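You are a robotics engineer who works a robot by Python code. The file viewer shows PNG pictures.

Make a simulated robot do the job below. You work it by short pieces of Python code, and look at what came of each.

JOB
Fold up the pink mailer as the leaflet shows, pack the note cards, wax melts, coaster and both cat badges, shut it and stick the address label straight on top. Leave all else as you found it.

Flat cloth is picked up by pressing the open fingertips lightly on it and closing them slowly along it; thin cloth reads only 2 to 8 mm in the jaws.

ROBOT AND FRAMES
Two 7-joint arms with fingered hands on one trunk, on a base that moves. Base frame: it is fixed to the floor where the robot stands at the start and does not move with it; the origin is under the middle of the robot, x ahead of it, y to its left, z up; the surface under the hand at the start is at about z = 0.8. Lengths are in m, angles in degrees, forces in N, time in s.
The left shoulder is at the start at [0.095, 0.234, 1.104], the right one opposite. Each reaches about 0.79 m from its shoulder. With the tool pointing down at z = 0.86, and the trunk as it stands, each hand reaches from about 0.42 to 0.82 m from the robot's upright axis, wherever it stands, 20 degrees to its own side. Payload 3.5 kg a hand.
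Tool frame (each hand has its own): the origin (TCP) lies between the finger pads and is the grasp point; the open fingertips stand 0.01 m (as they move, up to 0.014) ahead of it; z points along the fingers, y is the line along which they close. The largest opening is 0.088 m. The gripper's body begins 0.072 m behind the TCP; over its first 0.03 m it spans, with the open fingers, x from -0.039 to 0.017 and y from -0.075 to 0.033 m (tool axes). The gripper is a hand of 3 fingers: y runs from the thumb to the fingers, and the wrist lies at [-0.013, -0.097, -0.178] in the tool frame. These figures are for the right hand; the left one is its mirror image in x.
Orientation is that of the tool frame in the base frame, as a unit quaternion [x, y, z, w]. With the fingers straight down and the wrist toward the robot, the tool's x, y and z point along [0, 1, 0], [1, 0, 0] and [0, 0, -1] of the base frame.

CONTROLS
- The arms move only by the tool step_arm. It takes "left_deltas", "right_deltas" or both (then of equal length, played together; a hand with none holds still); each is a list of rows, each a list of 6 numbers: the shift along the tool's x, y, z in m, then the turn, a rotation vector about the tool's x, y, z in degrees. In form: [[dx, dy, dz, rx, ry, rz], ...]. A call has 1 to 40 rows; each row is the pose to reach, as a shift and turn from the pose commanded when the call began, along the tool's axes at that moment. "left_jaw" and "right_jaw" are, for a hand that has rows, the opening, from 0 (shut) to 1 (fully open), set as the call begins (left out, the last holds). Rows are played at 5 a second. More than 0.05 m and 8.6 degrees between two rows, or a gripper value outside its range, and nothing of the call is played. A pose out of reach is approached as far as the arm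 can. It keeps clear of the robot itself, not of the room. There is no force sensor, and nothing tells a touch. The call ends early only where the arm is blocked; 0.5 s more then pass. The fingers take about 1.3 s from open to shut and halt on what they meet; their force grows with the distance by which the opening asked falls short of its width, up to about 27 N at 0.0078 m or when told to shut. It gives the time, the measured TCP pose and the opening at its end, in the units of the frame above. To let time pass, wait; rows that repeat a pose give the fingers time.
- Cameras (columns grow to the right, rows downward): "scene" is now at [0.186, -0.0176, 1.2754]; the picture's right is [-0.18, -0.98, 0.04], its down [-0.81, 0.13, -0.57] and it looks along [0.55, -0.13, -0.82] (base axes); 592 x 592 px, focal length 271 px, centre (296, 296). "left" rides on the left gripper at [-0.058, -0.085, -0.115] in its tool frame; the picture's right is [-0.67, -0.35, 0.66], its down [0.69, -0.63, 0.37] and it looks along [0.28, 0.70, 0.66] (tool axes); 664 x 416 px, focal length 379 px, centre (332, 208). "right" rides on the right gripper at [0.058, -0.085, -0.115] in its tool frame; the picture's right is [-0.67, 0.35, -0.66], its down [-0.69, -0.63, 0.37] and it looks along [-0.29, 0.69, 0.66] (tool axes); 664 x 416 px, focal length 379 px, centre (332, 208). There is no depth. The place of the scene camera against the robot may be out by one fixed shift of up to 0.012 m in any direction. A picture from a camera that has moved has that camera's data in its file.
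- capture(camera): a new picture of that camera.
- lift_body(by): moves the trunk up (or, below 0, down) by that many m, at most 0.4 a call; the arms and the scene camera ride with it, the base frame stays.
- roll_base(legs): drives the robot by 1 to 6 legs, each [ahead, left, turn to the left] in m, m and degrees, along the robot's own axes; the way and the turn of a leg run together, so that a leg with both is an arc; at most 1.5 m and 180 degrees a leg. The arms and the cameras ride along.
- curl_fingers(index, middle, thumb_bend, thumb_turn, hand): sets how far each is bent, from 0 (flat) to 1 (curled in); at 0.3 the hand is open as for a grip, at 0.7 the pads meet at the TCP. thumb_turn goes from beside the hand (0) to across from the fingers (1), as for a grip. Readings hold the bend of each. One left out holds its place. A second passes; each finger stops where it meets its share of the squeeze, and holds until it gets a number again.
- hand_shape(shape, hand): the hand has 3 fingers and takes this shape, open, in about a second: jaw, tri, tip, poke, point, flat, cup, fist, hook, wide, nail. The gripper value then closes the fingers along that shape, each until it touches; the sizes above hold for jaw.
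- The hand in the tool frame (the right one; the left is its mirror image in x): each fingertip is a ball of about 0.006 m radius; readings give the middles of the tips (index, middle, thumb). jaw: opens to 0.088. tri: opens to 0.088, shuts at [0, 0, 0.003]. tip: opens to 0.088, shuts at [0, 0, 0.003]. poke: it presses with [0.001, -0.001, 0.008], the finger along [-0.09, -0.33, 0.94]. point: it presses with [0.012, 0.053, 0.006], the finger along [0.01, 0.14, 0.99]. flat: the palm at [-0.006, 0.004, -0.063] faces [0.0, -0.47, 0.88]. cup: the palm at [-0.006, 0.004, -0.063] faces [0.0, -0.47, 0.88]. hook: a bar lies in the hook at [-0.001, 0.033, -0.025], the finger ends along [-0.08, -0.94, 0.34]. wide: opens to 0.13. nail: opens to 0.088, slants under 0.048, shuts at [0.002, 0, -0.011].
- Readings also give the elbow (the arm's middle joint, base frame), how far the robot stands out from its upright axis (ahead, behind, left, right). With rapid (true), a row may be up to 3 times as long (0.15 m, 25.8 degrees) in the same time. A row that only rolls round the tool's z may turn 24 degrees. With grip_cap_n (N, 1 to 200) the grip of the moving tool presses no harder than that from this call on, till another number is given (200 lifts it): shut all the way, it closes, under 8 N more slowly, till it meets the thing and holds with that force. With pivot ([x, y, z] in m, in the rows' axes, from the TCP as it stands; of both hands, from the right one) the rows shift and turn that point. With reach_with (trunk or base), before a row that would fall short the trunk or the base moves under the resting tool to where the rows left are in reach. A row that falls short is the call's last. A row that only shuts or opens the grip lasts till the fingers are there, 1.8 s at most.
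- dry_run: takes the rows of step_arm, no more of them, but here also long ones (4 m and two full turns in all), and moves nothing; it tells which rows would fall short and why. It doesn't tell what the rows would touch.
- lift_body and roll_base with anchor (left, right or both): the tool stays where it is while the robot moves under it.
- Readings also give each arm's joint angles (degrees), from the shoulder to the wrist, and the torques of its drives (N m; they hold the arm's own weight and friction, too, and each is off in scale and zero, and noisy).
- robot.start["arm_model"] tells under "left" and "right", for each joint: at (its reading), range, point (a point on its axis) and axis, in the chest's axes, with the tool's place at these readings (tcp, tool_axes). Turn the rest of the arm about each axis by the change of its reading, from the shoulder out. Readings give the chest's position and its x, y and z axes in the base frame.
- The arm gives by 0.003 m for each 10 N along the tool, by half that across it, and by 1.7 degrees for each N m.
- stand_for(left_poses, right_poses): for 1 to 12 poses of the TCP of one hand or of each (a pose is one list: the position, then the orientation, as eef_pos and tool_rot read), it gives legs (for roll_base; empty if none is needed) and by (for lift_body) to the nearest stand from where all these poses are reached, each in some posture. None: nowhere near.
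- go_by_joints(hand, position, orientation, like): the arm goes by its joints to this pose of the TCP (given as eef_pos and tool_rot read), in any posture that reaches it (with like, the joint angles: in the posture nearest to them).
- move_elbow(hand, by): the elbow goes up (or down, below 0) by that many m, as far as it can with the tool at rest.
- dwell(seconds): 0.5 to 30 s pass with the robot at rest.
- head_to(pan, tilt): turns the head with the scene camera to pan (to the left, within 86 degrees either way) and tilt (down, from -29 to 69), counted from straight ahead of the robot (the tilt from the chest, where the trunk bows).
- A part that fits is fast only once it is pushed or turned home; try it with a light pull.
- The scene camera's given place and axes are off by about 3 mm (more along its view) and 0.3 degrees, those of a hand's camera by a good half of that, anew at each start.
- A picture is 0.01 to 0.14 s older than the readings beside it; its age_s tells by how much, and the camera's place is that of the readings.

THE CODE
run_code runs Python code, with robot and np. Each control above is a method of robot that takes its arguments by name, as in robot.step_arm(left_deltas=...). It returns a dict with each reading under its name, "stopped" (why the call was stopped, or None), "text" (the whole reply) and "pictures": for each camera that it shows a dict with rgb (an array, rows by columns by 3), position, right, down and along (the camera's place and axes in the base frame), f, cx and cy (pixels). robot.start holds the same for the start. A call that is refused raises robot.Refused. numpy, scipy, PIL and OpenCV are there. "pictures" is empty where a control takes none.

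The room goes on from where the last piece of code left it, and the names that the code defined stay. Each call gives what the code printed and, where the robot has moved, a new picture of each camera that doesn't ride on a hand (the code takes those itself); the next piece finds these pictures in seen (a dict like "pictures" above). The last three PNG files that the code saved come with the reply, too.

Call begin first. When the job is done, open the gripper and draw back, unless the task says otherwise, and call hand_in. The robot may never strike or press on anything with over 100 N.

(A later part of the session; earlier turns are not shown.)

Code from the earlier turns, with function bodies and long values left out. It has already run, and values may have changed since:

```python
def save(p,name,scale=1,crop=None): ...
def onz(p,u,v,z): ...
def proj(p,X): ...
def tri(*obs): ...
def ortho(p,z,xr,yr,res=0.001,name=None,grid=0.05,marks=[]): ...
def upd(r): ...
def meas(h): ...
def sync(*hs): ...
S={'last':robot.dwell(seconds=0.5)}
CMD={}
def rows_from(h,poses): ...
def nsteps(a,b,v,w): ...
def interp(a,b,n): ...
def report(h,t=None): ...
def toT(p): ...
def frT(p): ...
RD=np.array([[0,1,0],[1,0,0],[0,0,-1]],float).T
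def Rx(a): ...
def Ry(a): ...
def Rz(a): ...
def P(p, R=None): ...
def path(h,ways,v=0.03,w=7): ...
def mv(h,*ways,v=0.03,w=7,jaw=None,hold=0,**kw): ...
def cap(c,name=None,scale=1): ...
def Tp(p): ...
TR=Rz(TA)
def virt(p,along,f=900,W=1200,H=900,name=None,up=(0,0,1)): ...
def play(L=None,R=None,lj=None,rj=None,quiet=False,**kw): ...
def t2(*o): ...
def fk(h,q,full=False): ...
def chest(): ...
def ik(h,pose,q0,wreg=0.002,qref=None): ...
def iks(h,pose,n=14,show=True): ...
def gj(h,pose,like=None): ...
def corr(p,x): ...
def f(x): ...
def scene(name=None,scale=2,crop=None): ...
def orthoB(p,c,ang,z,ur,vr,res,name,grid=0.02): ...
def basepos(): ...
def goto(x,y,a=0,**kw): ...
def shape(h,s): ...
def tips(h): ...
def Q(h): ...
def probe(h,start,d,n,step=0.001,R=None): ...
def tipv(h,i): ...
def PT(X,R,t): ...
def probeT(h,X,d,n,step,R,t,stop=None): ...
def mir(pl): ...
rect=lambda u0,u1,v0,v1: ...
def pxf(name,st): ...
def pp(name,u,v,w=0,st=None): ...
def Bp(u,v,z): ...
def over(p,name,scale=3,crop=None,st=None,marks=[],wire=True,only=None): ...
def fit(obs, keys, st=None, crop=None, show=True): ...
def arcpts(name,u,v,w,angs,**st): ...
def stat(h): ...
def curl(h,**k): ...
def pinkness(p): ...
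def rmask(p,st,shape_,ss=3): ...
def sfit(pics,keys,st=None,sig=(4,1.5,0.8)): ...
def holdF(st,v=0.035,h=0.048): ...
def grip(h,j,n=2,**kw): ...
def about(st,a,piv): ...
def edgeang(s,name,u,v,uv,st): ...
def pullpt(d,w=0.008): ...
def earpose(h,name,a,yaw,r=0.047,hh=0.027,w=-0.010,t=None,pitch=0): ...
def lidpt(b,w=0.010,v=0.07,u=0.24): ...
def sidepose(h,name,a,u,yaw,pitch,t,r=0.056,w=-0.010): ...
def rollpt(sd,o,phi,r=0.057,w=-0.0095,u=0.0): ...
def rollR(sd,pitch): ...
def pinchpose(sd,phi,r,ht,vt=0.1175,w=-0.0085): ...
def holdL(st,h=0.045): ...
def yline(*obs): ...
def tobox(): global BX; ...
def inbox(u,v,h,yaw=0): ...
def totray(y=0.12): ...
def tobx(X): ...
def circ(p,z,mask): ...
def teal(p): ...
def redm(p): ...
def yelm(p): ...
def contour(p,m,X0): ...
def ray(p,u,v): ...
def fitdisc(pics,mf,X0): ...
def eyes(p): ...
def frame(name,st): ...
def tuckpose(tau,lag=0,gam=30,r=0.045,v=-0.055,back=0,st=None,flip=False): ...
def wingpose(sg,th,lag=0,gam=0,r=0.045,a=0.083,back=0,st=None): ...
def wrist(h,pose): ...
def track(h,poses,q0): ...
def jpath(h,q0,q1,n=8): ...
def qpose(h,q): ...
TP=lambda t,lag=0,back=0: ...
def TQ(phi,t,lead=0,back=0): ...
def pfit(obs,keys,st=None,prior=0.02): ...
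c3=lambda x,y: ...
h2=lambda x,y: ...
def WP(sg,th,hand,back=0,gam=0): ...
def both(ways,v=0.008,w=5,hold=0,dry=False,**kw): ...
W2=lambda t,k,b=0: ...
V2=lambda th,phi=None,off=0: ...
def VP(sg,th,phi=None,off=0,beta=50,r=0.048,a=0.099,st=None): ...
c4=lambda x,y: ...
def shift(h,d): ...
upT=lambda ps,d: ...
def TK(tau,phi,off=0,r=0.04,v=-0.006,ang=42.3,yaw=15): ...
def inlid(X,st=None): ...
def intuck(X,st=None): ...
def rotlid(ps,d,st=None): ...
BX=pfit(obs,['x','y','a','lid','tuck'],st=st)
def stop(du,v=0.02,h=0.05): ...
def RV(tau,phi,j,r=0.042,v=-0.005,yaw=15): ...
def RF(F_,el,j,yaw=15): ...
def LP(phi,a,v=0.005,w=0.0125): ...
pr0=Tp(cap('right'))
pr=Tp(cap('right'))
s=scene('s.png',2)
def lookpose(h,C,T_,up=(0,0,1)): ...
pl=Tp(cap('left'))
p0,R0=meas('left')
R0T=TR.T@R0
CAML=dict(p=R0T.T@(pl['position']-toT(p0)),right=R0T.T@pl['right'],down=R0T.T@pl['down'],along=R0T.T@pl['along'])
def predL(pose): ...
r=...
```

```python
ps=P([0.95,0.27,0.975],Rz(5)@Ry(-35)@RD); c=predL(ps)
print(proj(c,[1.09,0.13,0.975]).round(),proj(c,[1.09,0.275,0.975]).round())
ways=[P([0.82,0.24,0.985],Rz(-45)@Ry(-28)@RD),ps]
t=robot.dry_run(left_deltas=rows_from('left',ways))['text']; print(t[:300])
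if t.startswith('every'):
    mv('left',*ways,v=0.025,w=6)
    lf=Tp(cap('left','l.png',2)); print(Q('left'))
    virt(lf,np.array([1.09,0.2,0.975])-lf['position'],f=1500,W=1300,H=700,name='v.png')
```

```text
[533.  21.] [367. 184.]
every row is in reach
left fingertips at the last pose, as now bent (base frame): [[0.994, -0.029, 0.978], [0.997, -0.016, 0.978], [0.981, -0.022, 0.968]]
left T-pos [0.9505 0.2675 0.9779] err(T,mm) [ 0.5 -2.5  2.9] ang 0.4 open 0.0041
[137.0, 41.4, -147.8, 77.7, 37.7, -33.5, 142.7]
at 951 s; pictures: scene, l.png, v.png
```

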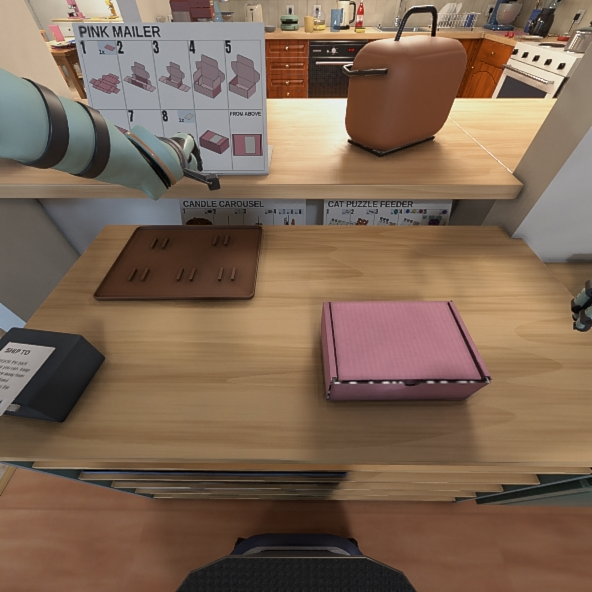

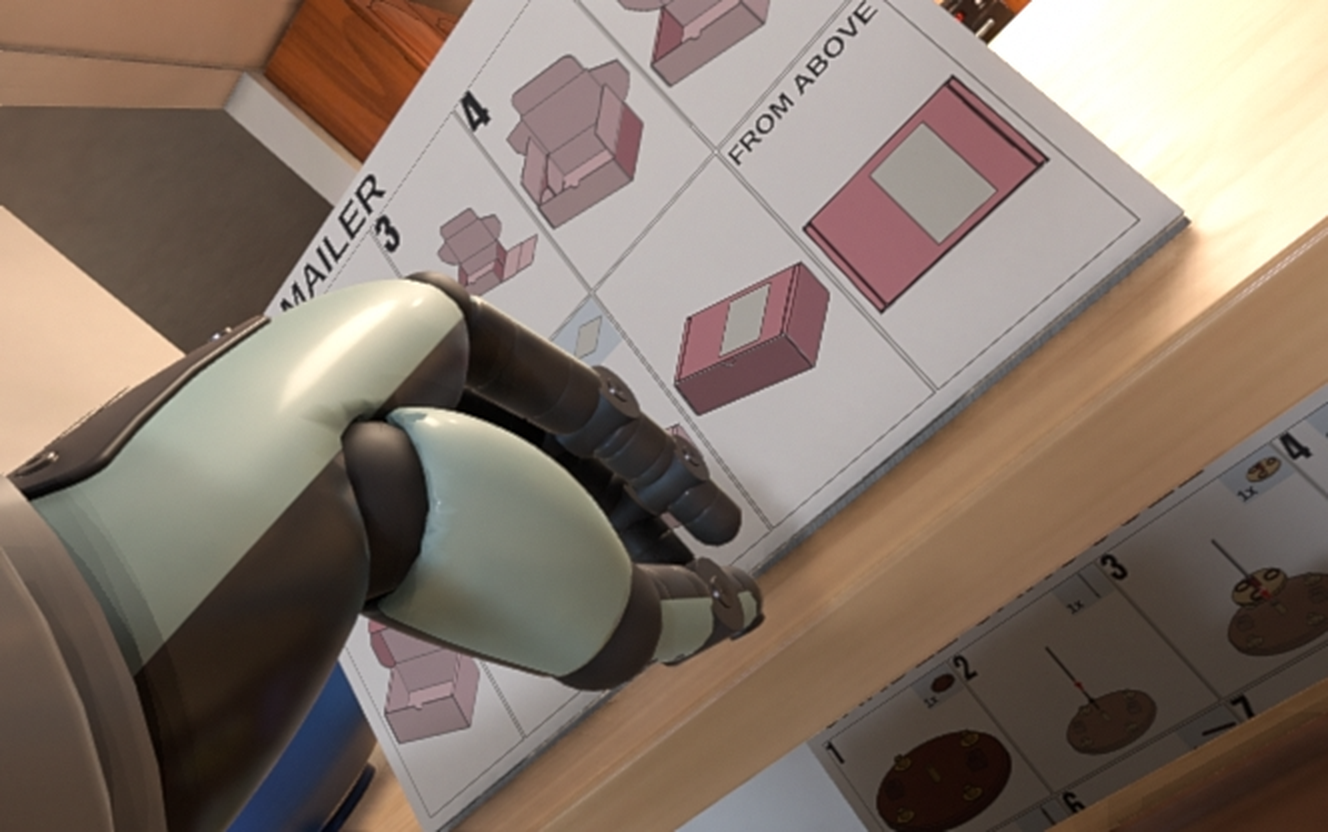

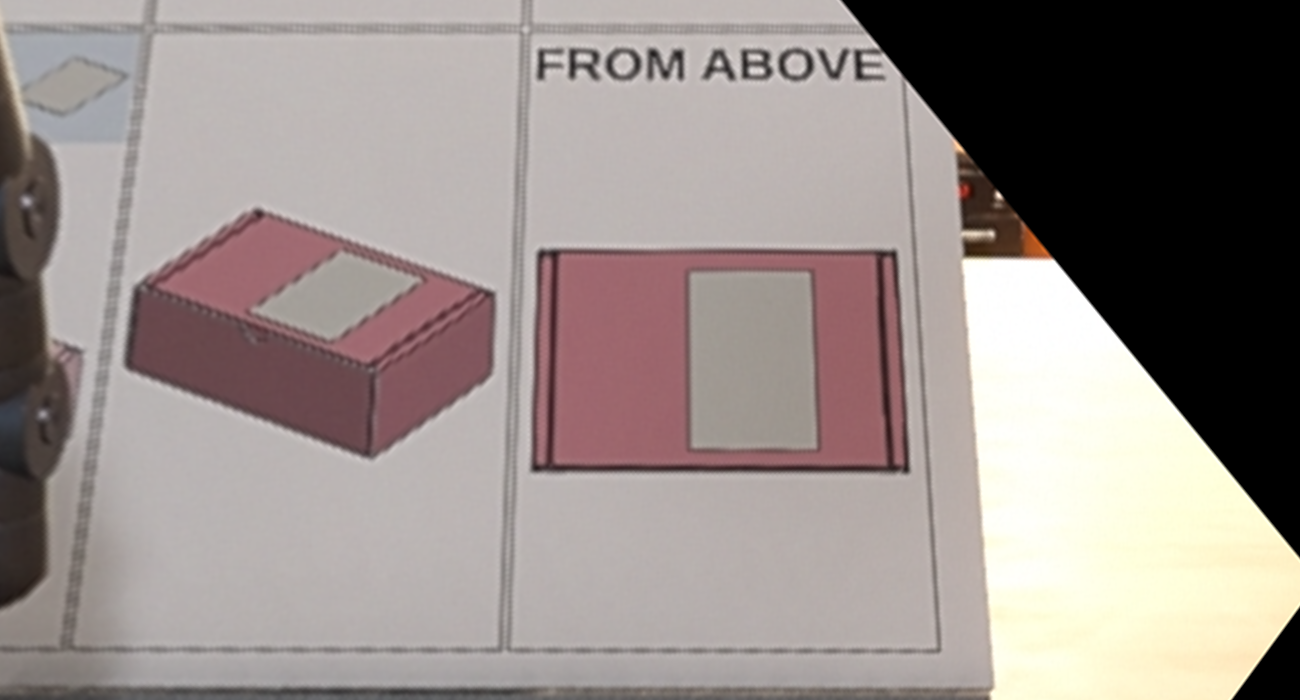

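```python
mv('left',P([0.80,0.27,1.0],Rz(-25)@Ry(-25)@RD),P([0.66,0.27,1.03],Rz(-50)@Ry(-15)@RD),v=0.025,w=6)
print(Q('left'))
goto(0.0,0.22,0)
s=scene('s.png',2)
stat('left');print(Q('left'))
```

```text
left T-pos [0.6601 0.2692 1.031 ] err(T,mm) [ 0.1 -0.8  1. ] ang 0.3 open 0.0041
[146.3, 99.3, -119.7, 121.1, 133.6, -40.2, -2.9]
base [-0.0012  0.2192 -0.3   ] None
left T-pos [0.4984 0.4217 1.0316] err(T,mm) [0. 0. 0.] ang 0.0 open 0.0041
   tips  [[0.5006, 0.4127, 1.0317], [0.5112, 0.4206, 1.0309], [0.4936, 0.4274, 1.0264]] [0.68, 0.69, 0.68, 1.0] [7.03, -2.54, 5.42, -2.46, 0.34, 0.43, 0.04]
[146.2, 99.1, -119.6, 120.9, 133.7, -40.1, -2.9]
at 956 s; pictures: scene, s.png
```

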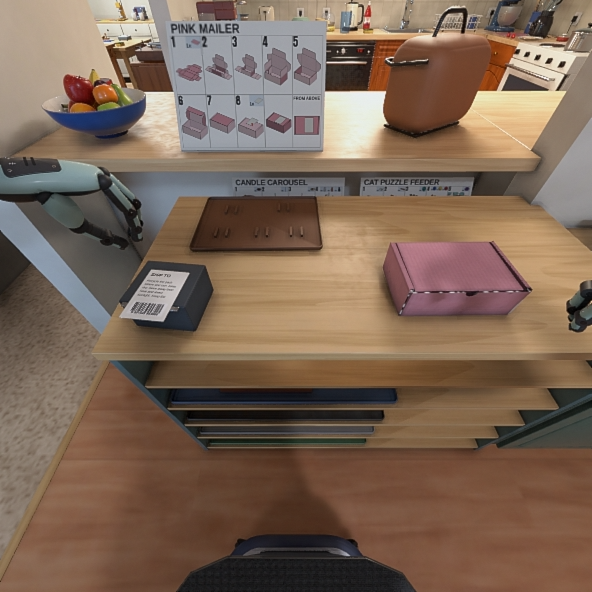

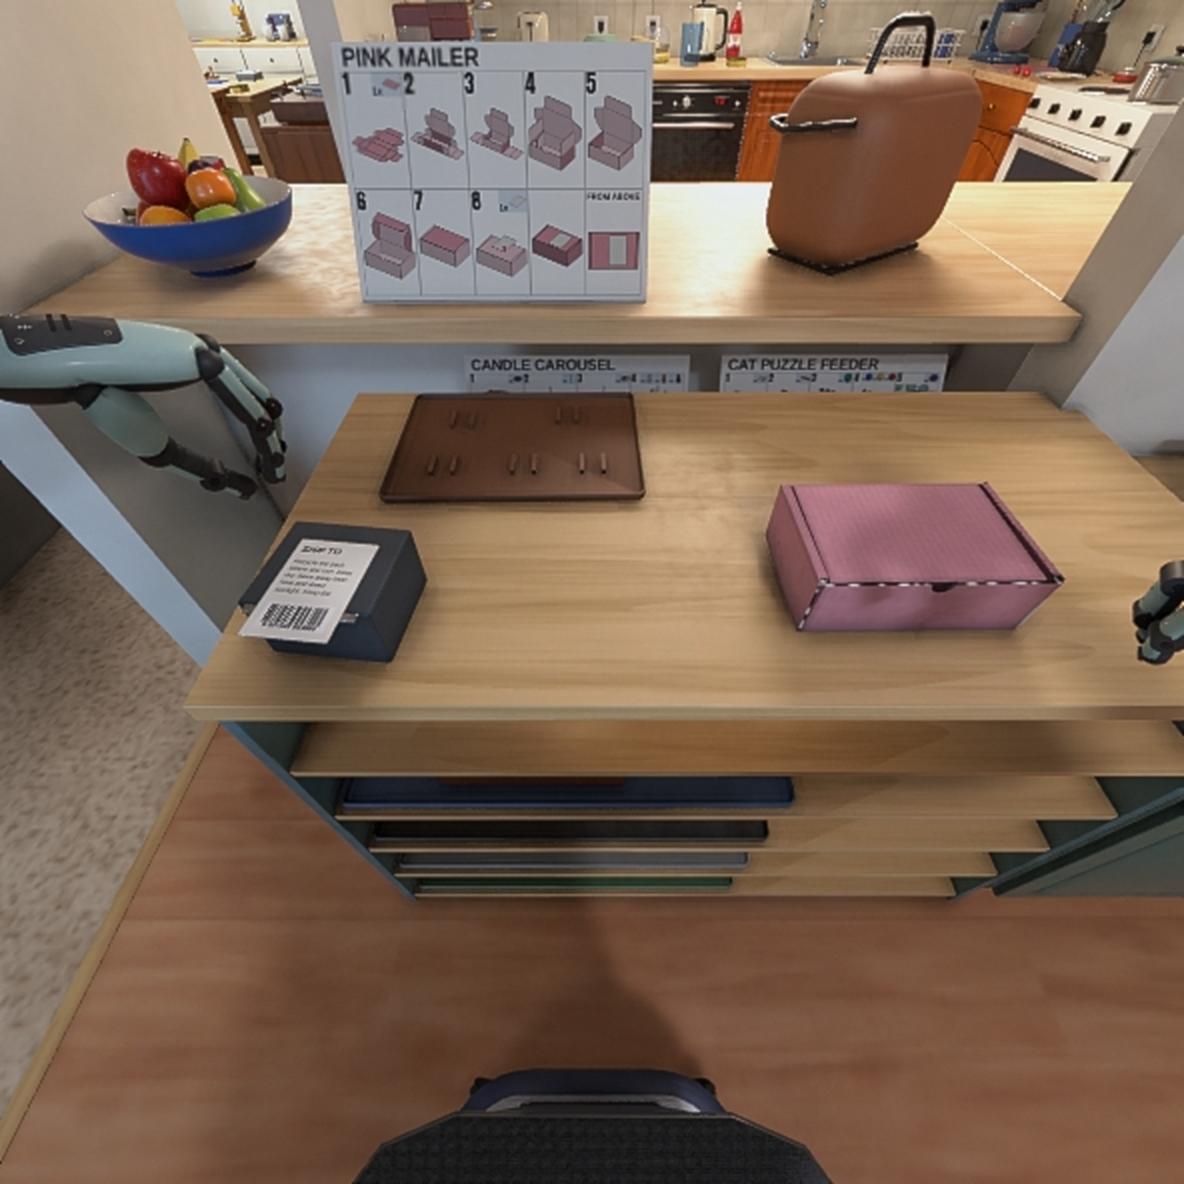

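```python
print(toT(S['last']['left_elbow']))
upd(robot.head_to(pan=70,tilt=33)); cap('scene','a.png',1.5)
upd(robot.head_to(pan=0,tilt=33))
r=upd(robot.move_elbow(hand='left',by=-0.2)); print(r['stopped'],Q('left'),toT(S['last']['left_elbow']))
pl=Tp(cap('left','l.png',2))
iks('left',CMD['left'])
```

```text
[0.1888 0.7152 1.1925]
None [56.4, 70.0, -2.5, 119.0, 120.0, -91.0, 31.3] [0.2659 0.7091 0.9978]
   {'q': array([ 58.,  77., -10., 118., 120., -81.,  26.]), 'ep': np.float64(0.0), 'ea': np.float64(0.0), 'margin': 26, 'elbow': array([0.253, 0.72 , 1.032])}
   {'q': array([  57.,   66.,   -1.,  118., -119.,   96.,  155.]), 'ep': np.float64(0.0), 'ea': np.float64(0.0), 'margin': 17, 'elbow': array([0.279, 0.696, 0.985])}
   {'q': array([ 94.,  98., -61., 120., -79.,  51., 161.]), 'ep': np.float64(0.0), 'ea': np.float64(0.0), 'margin': 11, 'elbow': array([0.207, 0.727, 1.142])}
   {'q': array([   5.,  146.,    7.,  114., -156.,  -31.,  -63.]), 'ep': np.float64(0.0), 'ea': np.float64(0.0), 'margin': 1, 'elbow': array([0.167, 0.624, 1.285])}
at 962 s; pictures: scene, a.png, l.png
```

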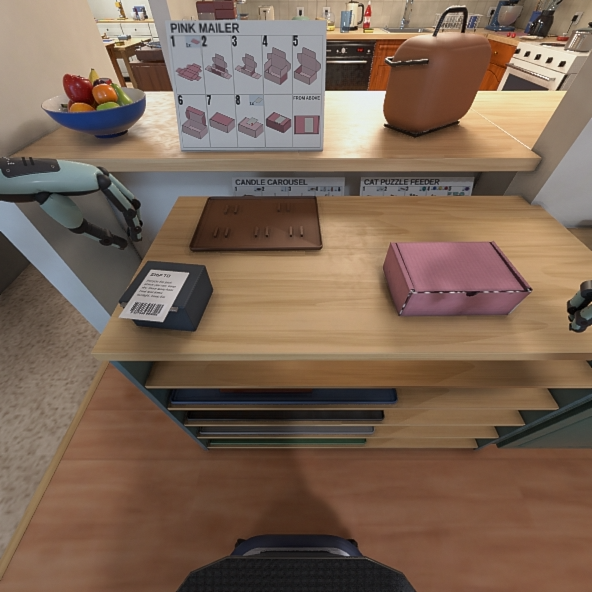

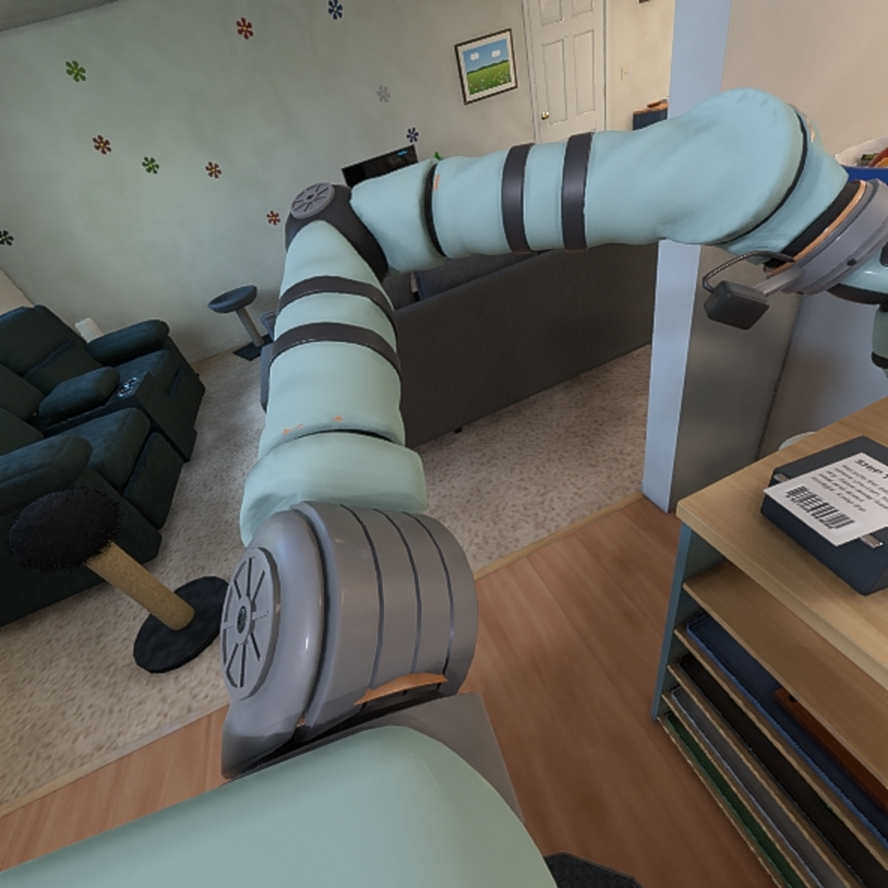

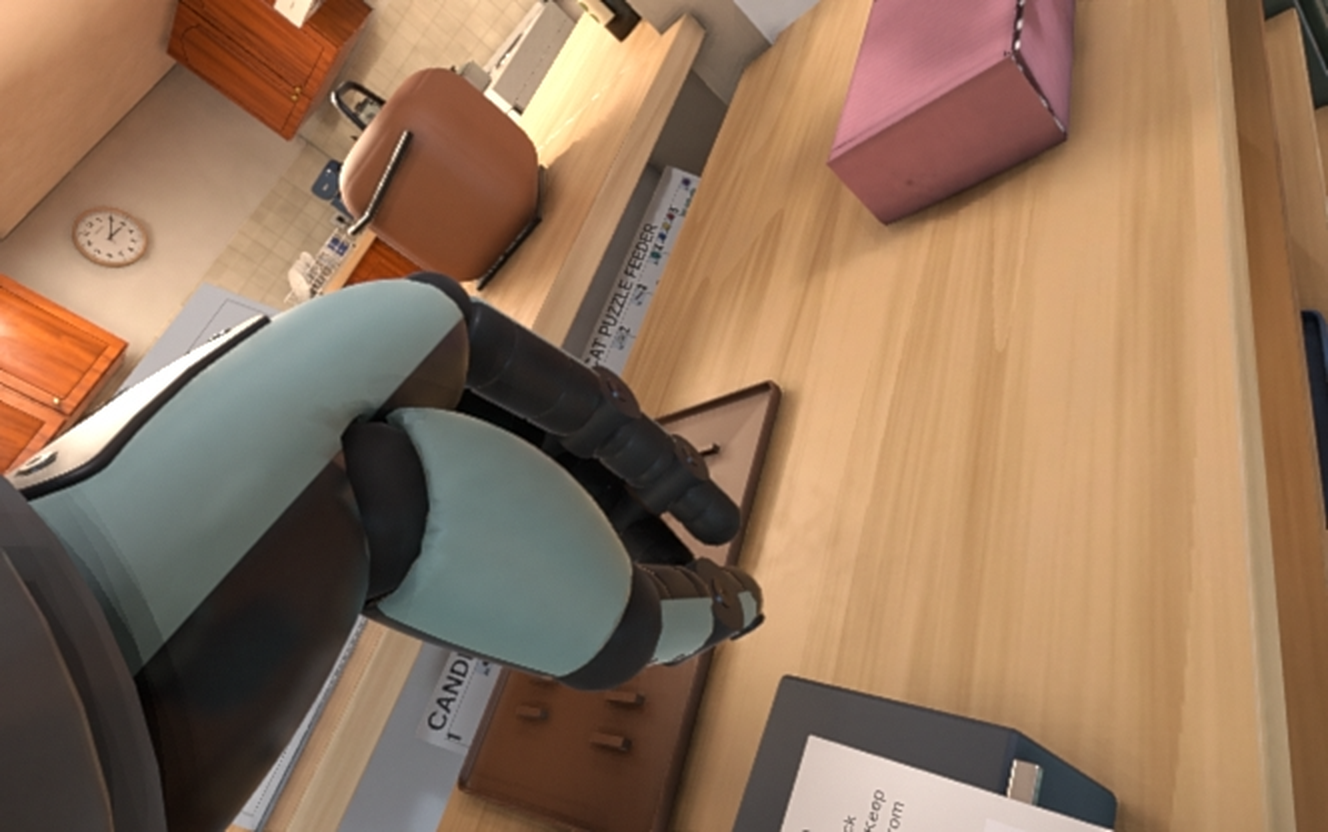

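```python
LC=np.array([0.55,0.49,0.87])
psA=P([0.57,0.535,0.95],Rz(-35)@RD); print(proj(predL(psA),LC).round())
psB=P([0.47,0.56,0.915],Rz(-10)@Ry(-40)@RD); print(proj(predL(psB),LC).round(),predL(psB)['position'])
print(robot.dry_run(left_deltas=rows_from('left',[psA,psB]))['text'][:300])
mv('left',psA,v=0.025,w=6)
la=Tp(cap('left','l0.png',2)); print(Q('left'))
s=scene('s.png',6,(100,245,230,345))
```

```text
[505. 246.]
[487. 208.] [0.3232 0.528  0.9505]
every row is in reach
left fingertips at the last pose, as now bent (base frame): [[0.618, 0.389, 0.918], [0.625, 0.402, 0.918], [0.609, 0.4, 0.907]]
left T-pos [0.5683 0.535  0.9488] err(T,mm) [-1.7 -0.  -1.2] ang 0.2 open 0.0041
[54.8, 71.2, -11.0, 99.3, 113.4, -97.5, 26.3]
at 964 s; pictures: scene, l0.png, s.png
```

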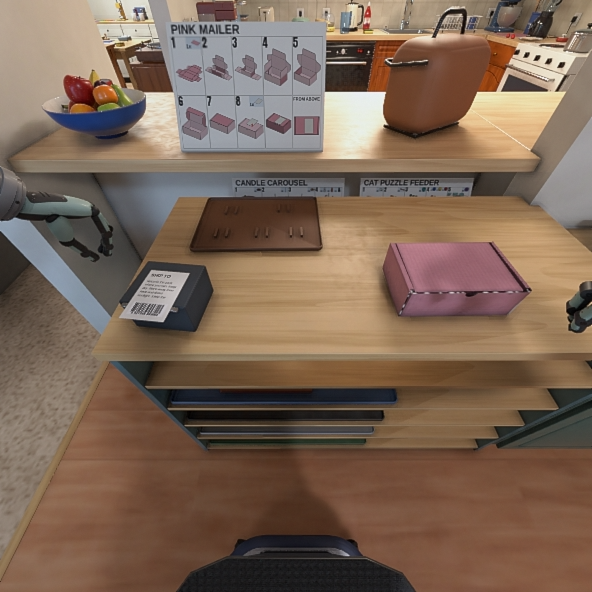

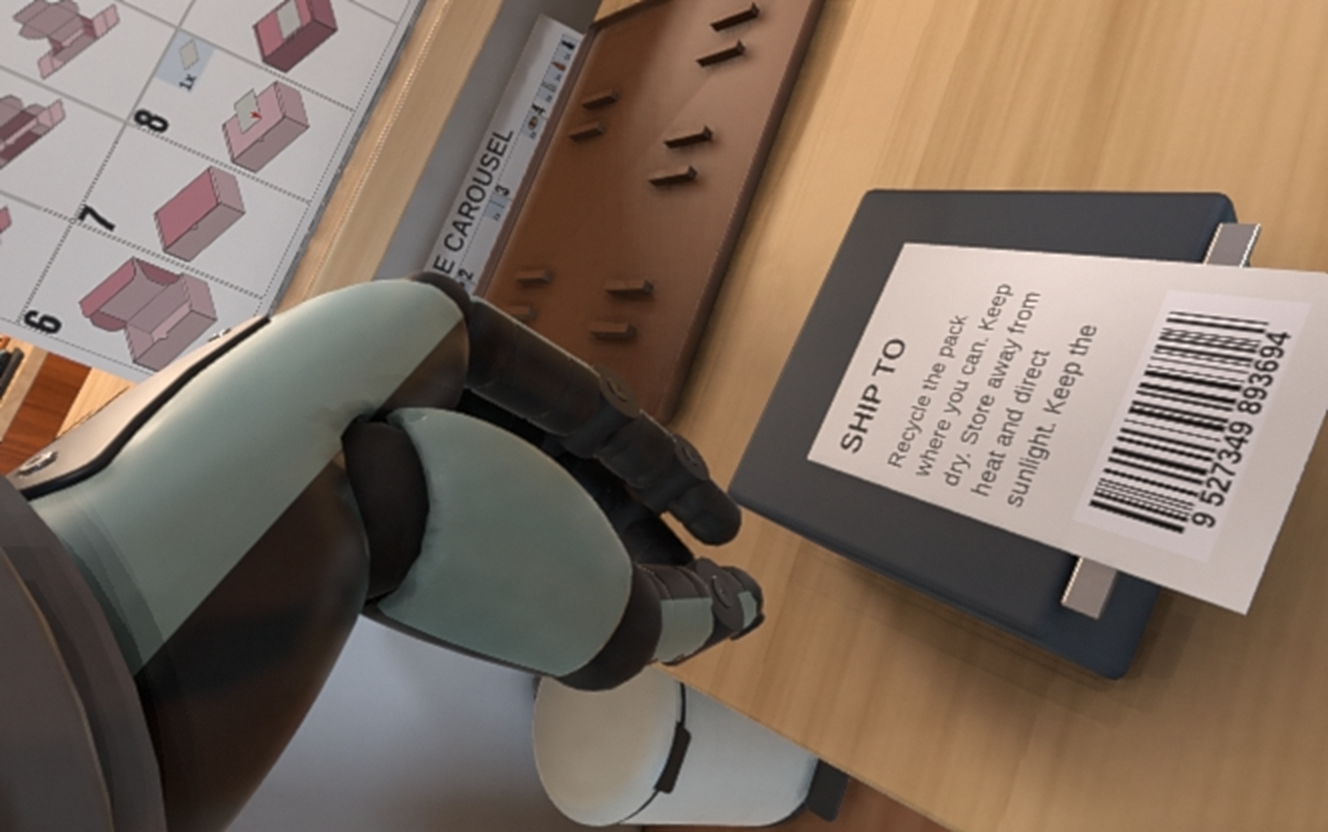

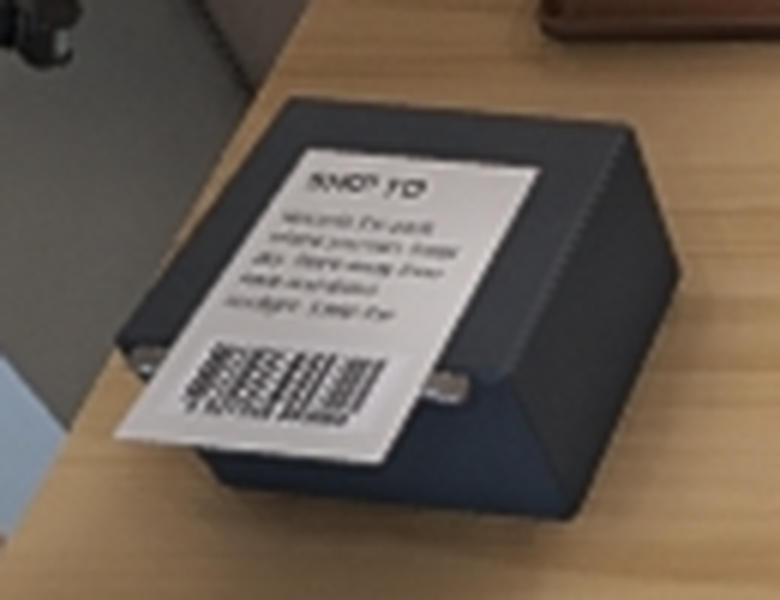

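```python
mv('left',P([0.47,0.56,0.95],Rz(-20)@Ry(-25)@RD),psB,v=0.02,w=6)
lb=Tp(cap('left','l.png',2)); print(Q('left'),toT(S['last']['left_elbow']))
c6=lambda x,y:(100+x/6,245+y/6)
for n,a,b in [('BL',(808,458),(305,149)),('BR',(904,243),(541,169)),('FL',(1245,613),(113,436))]:
    print(n,tri((la,a[0]/2,a[1]/2),(s,*c6(*b))))
```

```text
left T-pos [0.4701 0.5606 0.9138] err(T,mm) [ 0.1  0.6 -1.2] ang 0.3 open 0.0041
[3.5, 35.2, 30.6, 141.0, 65.9, -66.7, 23.2] [0.07   0.6435 0.8051]
BL (array([0.6066, 0.494 , 0.8757]), [array([1.5, 1. ]), array([ 0.1, -0.6])])
BR (array([0.5992, 0.4176, 0.8736]), [array([1.9, 1.1]), array([ 0.1, -0.7])])
FL (array([0.4939, 0.5076, 0.8737]), [array([2.4, 2. ]), array([ 0.5, -0.5])])
at 967 s; pictures: scene, l.png
```

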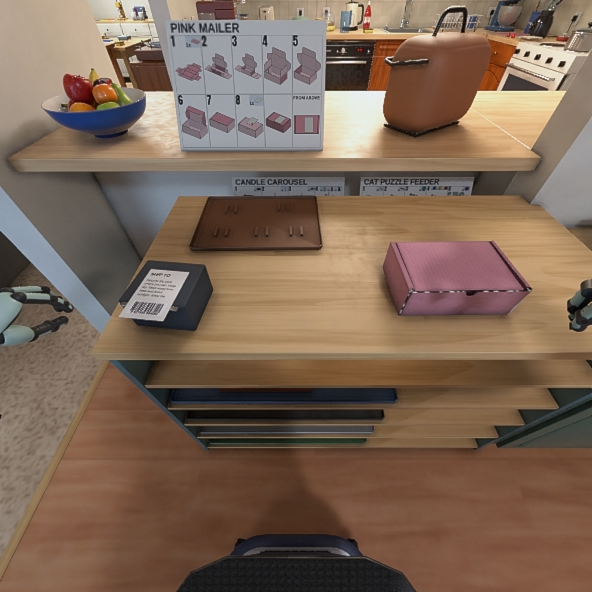

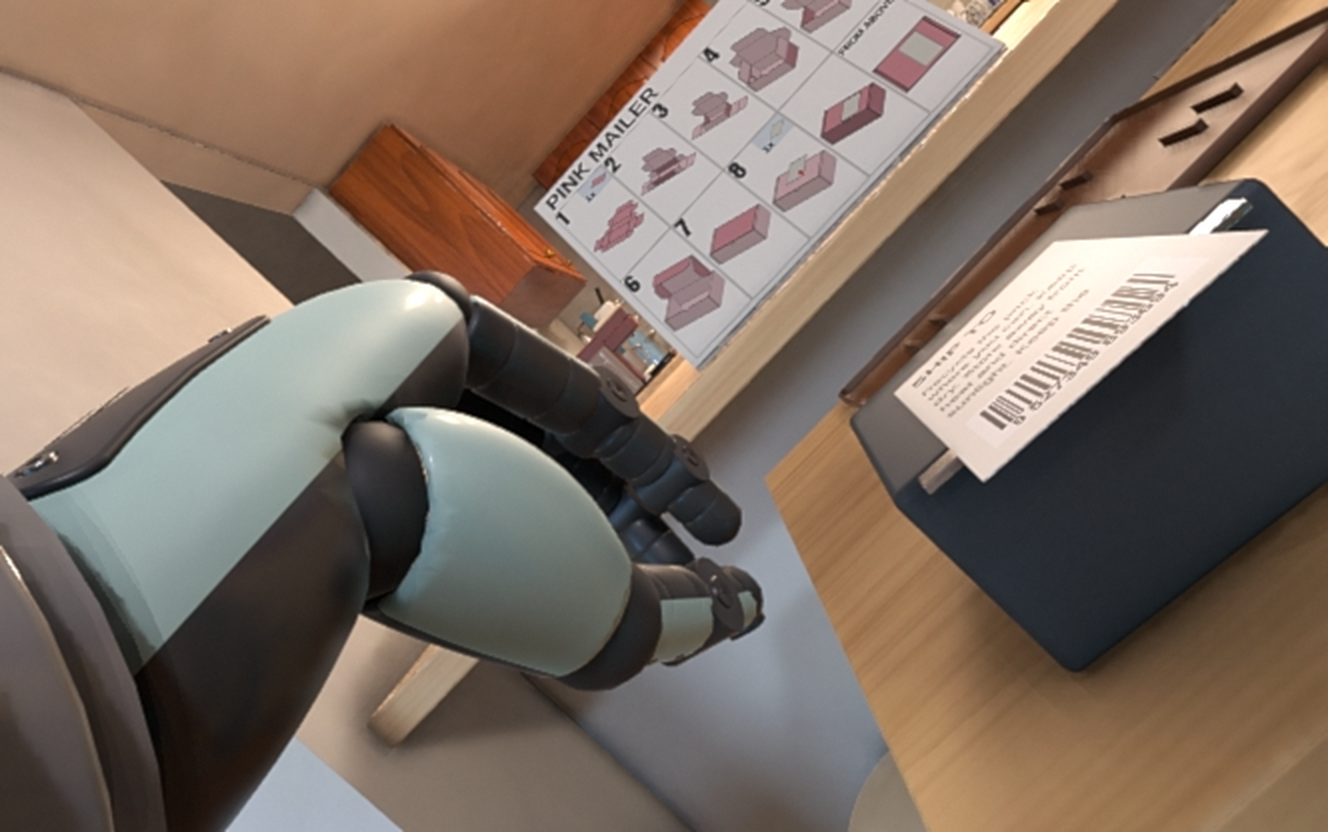

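```python
pts={}
for n,a,b in [('BL',(808,458),(893,391)),('BR',(904,243),(1056,241)),('FL',(1245,613),(984,482)),('barL',(1098,617),(930,494)),('barR',(1260,225),(1252,207)),('dispFLb',(1122,680),(1076,671))]:
    X,e=t2((la,*a),(lb,*b)); pts[n]=X; print(n,X,e)
print(tri((lb,1268/2,230/2),(s,*c6(382,463))))
pts['FR']=onz(lb,1268/2,230/2,pts['FL'][2]); print(pts['FR'])
d=pts['BL']-pts['FL']; print(np.linalg.norm(d),np.degrees(np.arctan2(d[1],d[0]))); d=pts['BL']-pts['BR']; print(np.linalg.norm(d),np.degrees(np.arctan2(d[1],d[0]))-90)
ortho(la,float(pts['FL'][2]),(0.47,0.65),(0.37,0.55),0.0002,'o.png',0.02)
```

```text
BL [0.6063 0.4943 0.8778] [array([-0.1,  0.3]), array([ 0.2, -0.3])]
BR [0.599  0.4189 0.8763] [array([-0.2,  0.6]), array([ 0.3, -0.6])]
FL [0.4945 0.5077 0.8761] [array([-0.2,  0.7]), array([ 0.4, -0.6])]
barL [0.5202 0.5165 0.873 ] [array([-0.3,  1. ]), array([ 0.6, -0.8])]
barR [0.5084 0.4177 0.8733] [array([-1.1,  2.2]), array([ 1.2, -2.2])]
dispFLb [0.5293 0.524  0.8038] [array([ 0. , -0.3]), array([-0.2,  0.2])]
(array([0.4842, 0.4321, 0.8752]), [array([6.1, 0.3]), array([-0.7, -1.1])])
[0.4865 0.4324 0.8761]
0.1126484034688799 -6.819894475816832
0.07582004451558791 -5.56808878388938
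at 967 s; pictures: o.png
```

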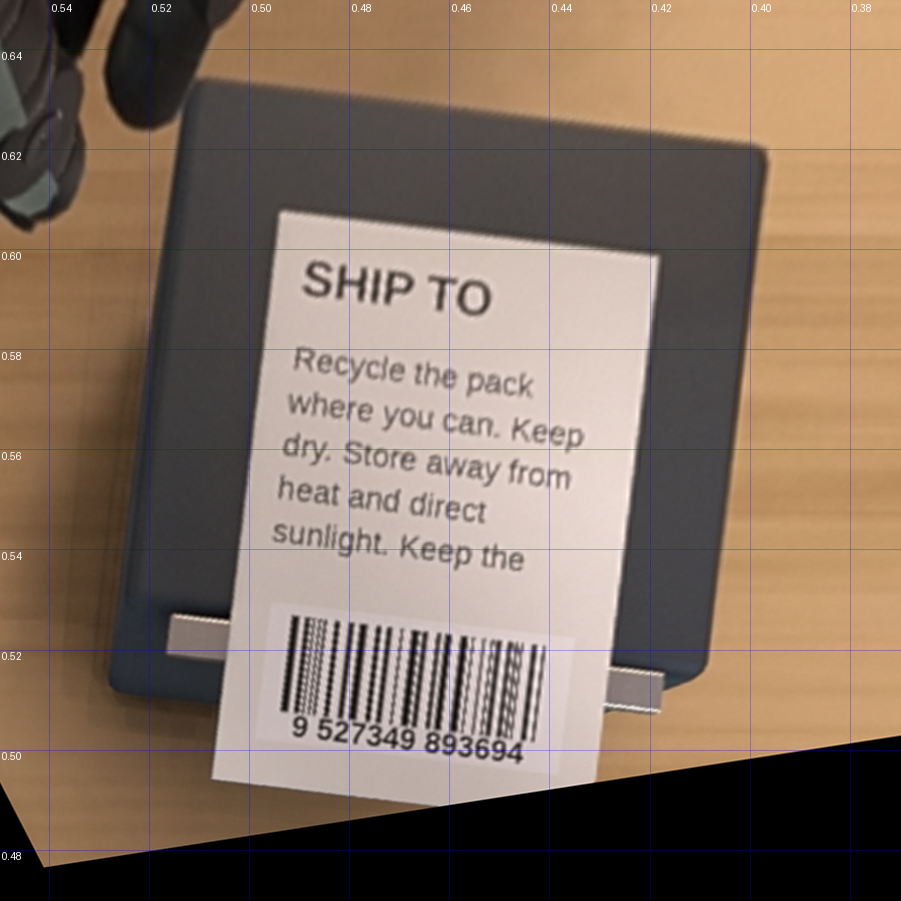

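```python
LY=-6.7; LF=np.array([0.4903,0.470,0.8757]); la_=Rz(LY)@np.array([1.,0,0])
RLb=Rz(LY)@Ry(-90)@RD
def LPk(back=0,dz=0): return P(LF+la_*(0.009-0.003-back)+[0,0,dz],RLb)
goto(-0.04,0.24,0)
ways=[P([0.41,0.52,0.91],Rz(LY)@Ry(-65)@RD),LPk(0.075,0.005),LPk(0.035),LPk(0),LPk(0,0.04)]
print(robot.dry_run(left_deltas=rows_from('left',ways))['text'][:400])
track('left',ways,Q('left')); print(Q('left'),toT(chest()[0]))
```

```text
base [-0.0418  0.2391  0.3   ] None
left hand would fall short: row 1, 2, 3, 4, 5 (row 1: joint 1, 7 at its end (1 is at the shoulder); short by 0.006 m and 2.0 degrees; another posture of the arm reaches the last pose; with reach_with the robot looks for a place from which the rows are in reach)
left fingertips at the last pose, as now bent (base frame): [[0.613, 0.296, 0.923], [0.619, 0.309, 0.923], [0.615, 0.3, 0.906]]
    [ -9.  22.  10. 143.  17. -18.  19.] 3.5 0.9 m 1 el [-0.048  0.599  0.78 ] wr [0.211 0.557 0.897]
    [ -6.   9.  -1. 123.  -3.  30.  -3.] 0.0 0.0 m 21 el [-0.039  0.529  0.756] wr [0.247 0.512 0.784]
    [  1.   9.  -1. 117.  -3.  29.  -3.] 0.0 0.0 m 27 el [0.002 0.526 0.747] wr [0.286 0.507 0.779]
    [  8.   8.   0. 111.  -2.  28.  -3.] 0.0 0.0 m 31 el [0.037 0.523 0.743] wr [0.321 0.503 0.779]
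    [  9.   9.   1. 118.   1.  18.  -0.] 0.0 0.0 m 26 el [0.045 0.525 0.743] wr [0.321 0.503 0.819]
[3.6, 35.3, 30.5, 140.9, 65.9, -66.7, 23.2] [0.0105 0.2394 1.0516]
at 969 s; pictures: scene
```

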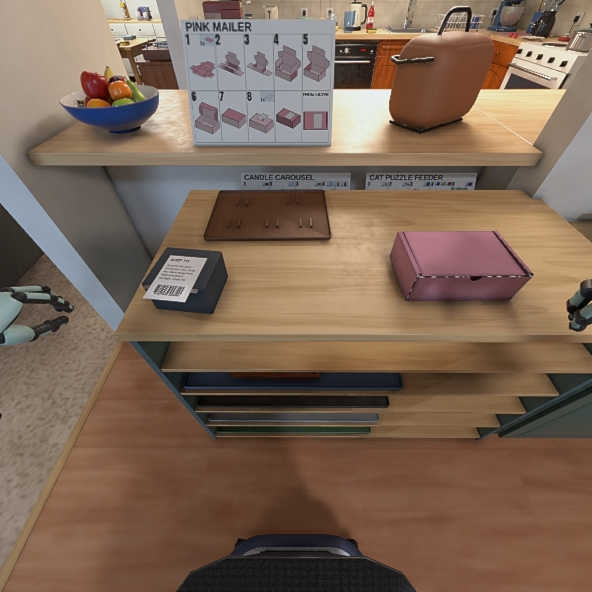

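```python
goto(-0.135,0.24,0)
ways=[P([0.385,0.52,0.90],Rz(LY)@Ry(-65)@RD),LPk(0.075,0.003),LPk(0.035),LPk(0),LPk(0,0.04)]
t=robot.dry_run(left_deltas=rows_from('left',ways))['text']; print(t[:400])
if t.startswith('every'):
    mv('left',*ways[:3],v=0.015,w=5,jaw=0.28,hold=1)
    stat('left');print(Q('left'))
    lc=Tp(cap('left'))
    LCs=lambda F=LF,yaw=LY:[F+Rz(yaw)@np.array([a,b,0]) for a,b in ((0,0.038),(0,-0.038),(0.114,-0.038),(0.114,0.038))]
    over(lc,'l.png',2,wire=False,marks=LCs())
    s=scene(); over(s,'s.png',5,(110,200,280,360),wire=False,marks=LCs())
```

```text
base [-0.1334  0.2421 -0.2   ] None
every row is in reach
left fingertips at the last pose, as now bent (base frame): [[0.612, 0.297, 0.924], [0.618, 0.309, 0.924], [0.614, 0.301, 0.907]]
left T-pos [0.4608 0.4727 0.8765] err(T,mm) [-0.7 -0.7  0.8] ang 0.2 open 0.0235
left T-pos [0.4608 0.4727 0.8765] err(T,mm) [-0.7 -0.7  0.8] ang 0.2 open 0.0235
   tips  [[0.4634, 0.4667, 0.8947], [0.4644, 0.4812, 0.8941], [0.4631, 0.4729, 0.8575]] [0.59, 0.59, 0.6, 1.0] [5.38, 3.67, 2.01, 4.68, 0.18, 0.58, -0.03]
[17.3, 18.2, -5.0, 101.5, 21.9, 31.3, -22.8]
at 974 s; pictures: scene, l.png, s.png
```

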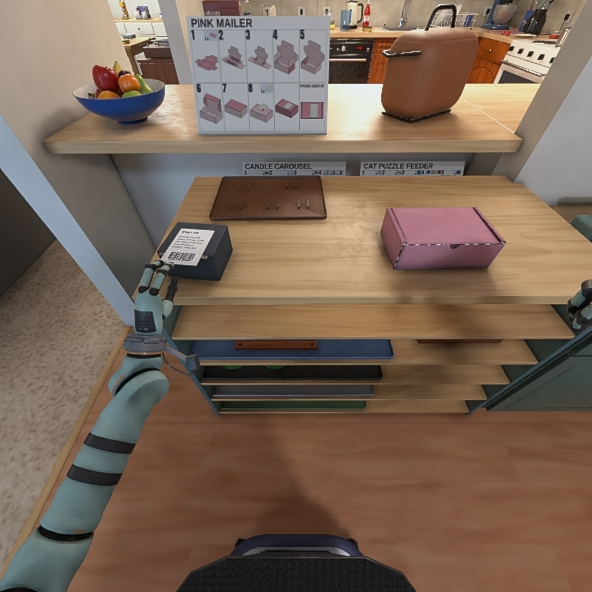

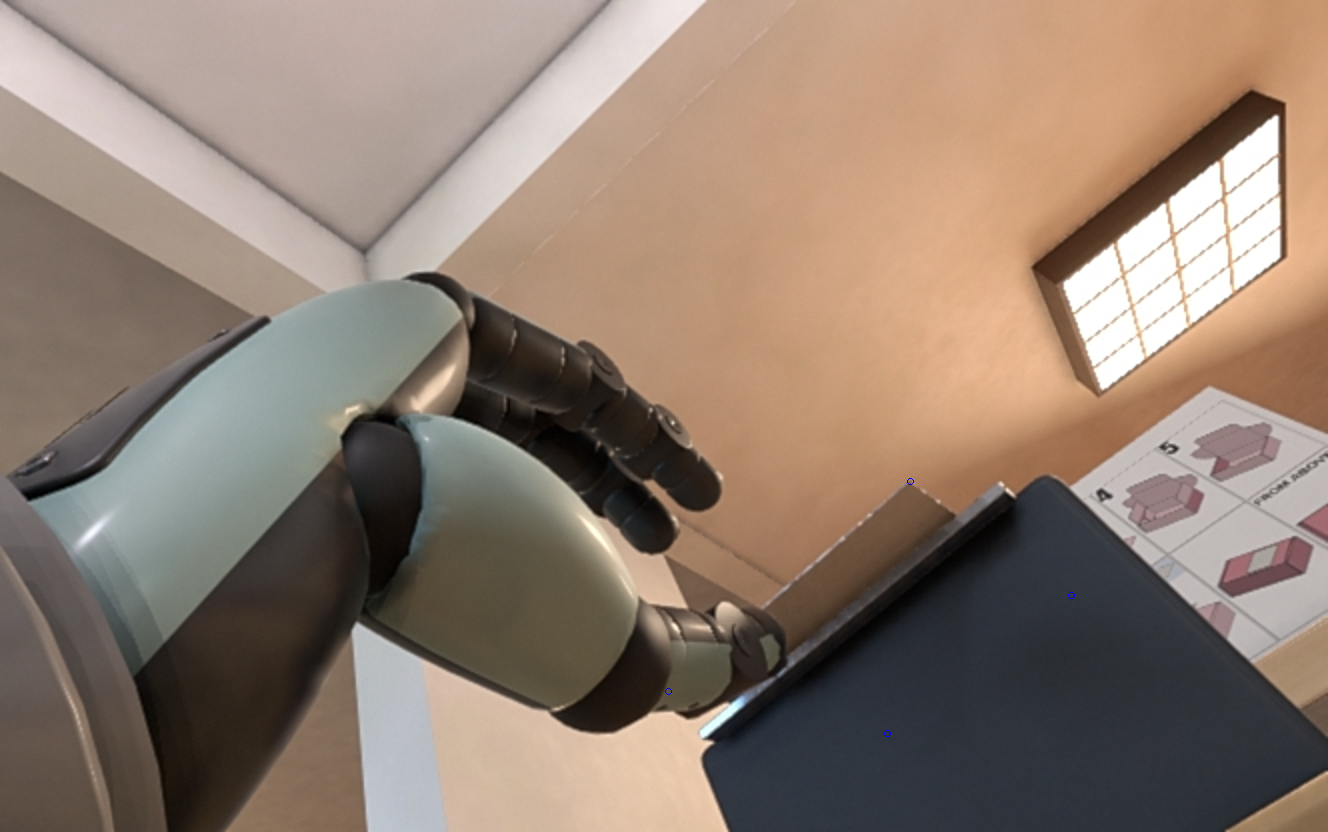

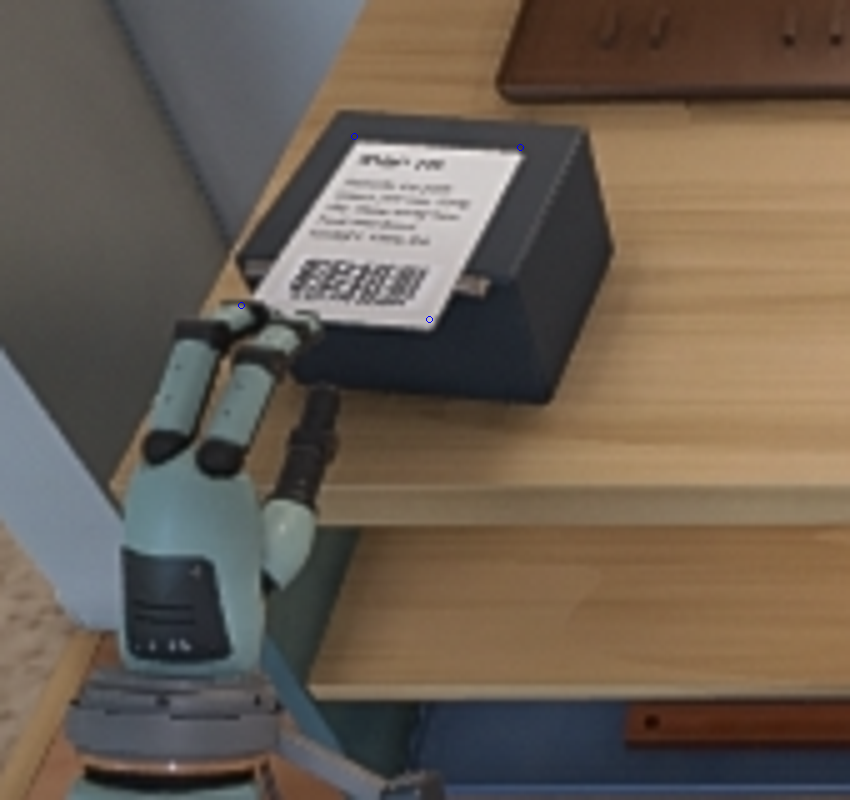

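```python
import inspect
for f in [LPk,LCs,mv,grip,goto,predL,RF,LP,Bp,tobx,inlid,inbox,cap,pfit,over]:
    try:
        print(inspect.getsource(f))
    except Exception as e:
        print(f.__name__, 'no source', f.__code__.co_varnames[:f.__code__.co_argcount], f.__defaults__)
print(BX, LF, LY)
print(CMD)
stat()
```

```text
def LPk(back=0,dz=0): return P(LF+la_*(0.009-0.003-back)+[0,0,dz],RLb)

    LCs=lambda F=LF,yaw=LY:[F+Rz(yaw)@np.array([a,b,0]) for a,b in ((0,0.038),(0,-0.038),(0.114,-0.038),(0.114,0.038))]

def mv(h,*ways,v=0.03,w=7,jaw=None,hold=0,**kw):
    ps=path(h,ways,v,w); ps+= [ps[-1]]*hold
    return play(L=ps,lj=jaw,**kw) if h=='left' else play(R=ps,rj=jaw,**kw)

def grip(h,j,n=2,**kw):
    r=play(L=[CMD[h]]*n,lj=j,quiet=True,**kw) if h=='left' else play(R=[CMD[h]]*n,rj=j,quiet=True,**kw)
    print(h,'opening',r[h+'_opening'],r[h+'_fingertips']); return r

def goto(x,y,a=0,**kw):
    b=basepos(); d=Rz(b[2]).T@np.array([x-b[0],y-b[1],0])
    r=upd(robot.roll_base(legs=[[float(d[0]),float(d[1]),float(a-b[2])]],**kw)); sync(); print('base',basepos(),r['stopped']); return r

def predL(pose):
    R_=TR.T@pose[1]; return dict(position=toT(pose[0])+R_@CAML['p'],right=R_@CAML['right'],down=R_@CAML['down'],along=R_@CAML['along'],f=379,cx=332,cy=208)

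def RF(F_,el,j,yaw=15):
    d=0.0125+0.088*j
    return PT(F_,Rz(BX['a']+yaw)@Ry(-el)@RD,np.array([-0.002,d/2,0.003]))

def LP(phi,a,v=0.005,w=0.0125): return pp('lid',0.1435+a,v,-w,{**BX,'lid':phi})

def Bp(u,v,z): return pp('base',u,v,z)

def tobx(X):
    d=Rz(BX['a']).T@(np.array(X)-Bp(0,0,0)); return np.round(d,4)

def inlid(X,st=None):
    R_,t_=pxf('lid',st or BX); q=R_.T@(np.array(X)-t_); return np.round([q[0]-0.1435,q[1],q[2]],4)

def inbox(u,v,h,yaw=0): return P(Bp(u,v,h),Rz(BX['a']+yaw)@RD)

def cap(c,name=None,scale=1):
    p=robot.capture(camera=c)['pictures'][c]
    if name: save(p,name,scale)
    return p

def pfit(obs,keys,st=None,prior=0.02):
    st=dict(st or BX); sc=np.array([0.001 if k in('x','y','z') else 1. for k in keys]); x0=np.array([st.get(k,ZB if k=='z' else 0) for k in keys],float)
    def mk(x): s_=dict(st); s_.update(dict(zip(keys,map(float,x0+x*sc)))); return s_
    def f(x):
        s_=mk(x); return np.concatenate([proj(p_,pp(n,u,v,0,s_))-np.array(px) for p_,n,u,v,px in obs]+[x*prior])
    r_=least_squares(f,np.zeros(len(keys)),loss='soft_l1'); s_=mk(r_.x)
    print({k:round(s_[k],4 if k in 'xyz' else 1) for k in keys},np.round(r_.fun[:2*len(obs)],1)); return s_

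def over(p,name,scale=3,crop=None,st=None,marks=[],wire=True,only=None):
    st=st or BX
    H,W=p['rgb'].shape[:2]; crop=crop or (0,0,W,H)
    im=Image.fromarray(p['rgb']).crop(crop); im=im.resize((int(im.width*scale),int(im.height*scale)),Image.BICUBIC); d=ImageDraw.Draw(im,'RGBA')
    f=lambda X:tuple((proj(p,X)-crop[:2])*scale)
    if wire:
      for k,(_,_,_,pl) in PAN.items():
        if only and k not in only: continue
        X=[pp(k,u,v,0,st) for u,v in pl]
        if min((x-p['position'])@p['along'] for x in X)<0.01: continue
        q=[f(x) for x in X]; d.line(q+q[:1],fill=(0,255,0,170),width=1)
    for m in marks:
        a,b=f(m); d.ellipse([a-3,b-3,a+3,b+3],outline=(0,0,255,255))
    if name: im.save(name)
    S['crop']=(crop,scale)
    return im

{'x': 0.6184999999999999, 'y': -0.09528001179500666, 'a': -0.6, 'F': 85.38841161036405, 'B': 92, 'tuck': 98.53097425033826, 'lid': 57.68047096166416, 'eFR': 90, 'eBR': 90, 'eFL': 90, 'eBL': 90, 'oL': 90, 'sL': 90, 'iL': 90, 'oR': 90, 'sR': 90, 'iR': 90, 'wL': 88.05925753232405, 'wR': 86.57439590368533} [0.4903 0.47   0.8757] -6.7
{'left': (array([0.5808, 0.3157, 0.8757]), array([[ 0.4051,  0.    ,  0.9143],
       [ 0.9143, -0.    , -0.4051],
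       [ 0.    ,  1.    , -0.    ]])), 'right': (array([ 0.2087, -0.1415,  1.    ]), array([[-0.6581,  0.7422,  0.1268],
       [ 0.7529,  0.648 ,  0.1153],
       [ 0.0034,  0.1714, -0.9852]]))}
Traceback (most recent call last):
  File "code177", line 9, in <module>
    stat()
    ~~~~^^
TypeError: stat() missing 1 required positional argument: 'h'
at 974 s; pictures: none, as the robot has not moved
```

```python
BX.update(lid=91,tuck=90,wL=88,wR=88,F=88)
stat('left'); stat('right')
print(basepos())
pl=Tp(cap('left','l.png',2))
ps=scene('s.png',2)
```

```text
left T-pos [0.4608 0.4727 0.8765] err(T,mm) [-0.7 -0.7  0.8] ang 0.2 open 0.0235
   tips  [[0.4634, 0.4667, 0.8947], [0.4644, 0.4812, 0.8941], [0.4631, 0.4729, 0.8575]] [0.59, 0.59, 0.6, 1.0] [5.38, 3.67, 2.01, 4.68, 0.18, 0.58, -0.03]
right T-pos [ 0.2402 -0.074   1.0005] err(T,mm) [-1.  -0.5  0.5] ang 0.1 open 0.0434
   tips  [[0.2513, -0.0479, 1.0022], [0.2626, -0.0539, 1.0022], [0.2262, -0.0967, 0.9935]] [0.5, 0.5, 0.5, 1.0] [2.31, 3.46, 4.29, -2.09, 0.27, 0.37, -0.01]
[-0.1333  0.242  -0.2   ]
at 974 s; pictures: l.png, s.png
```

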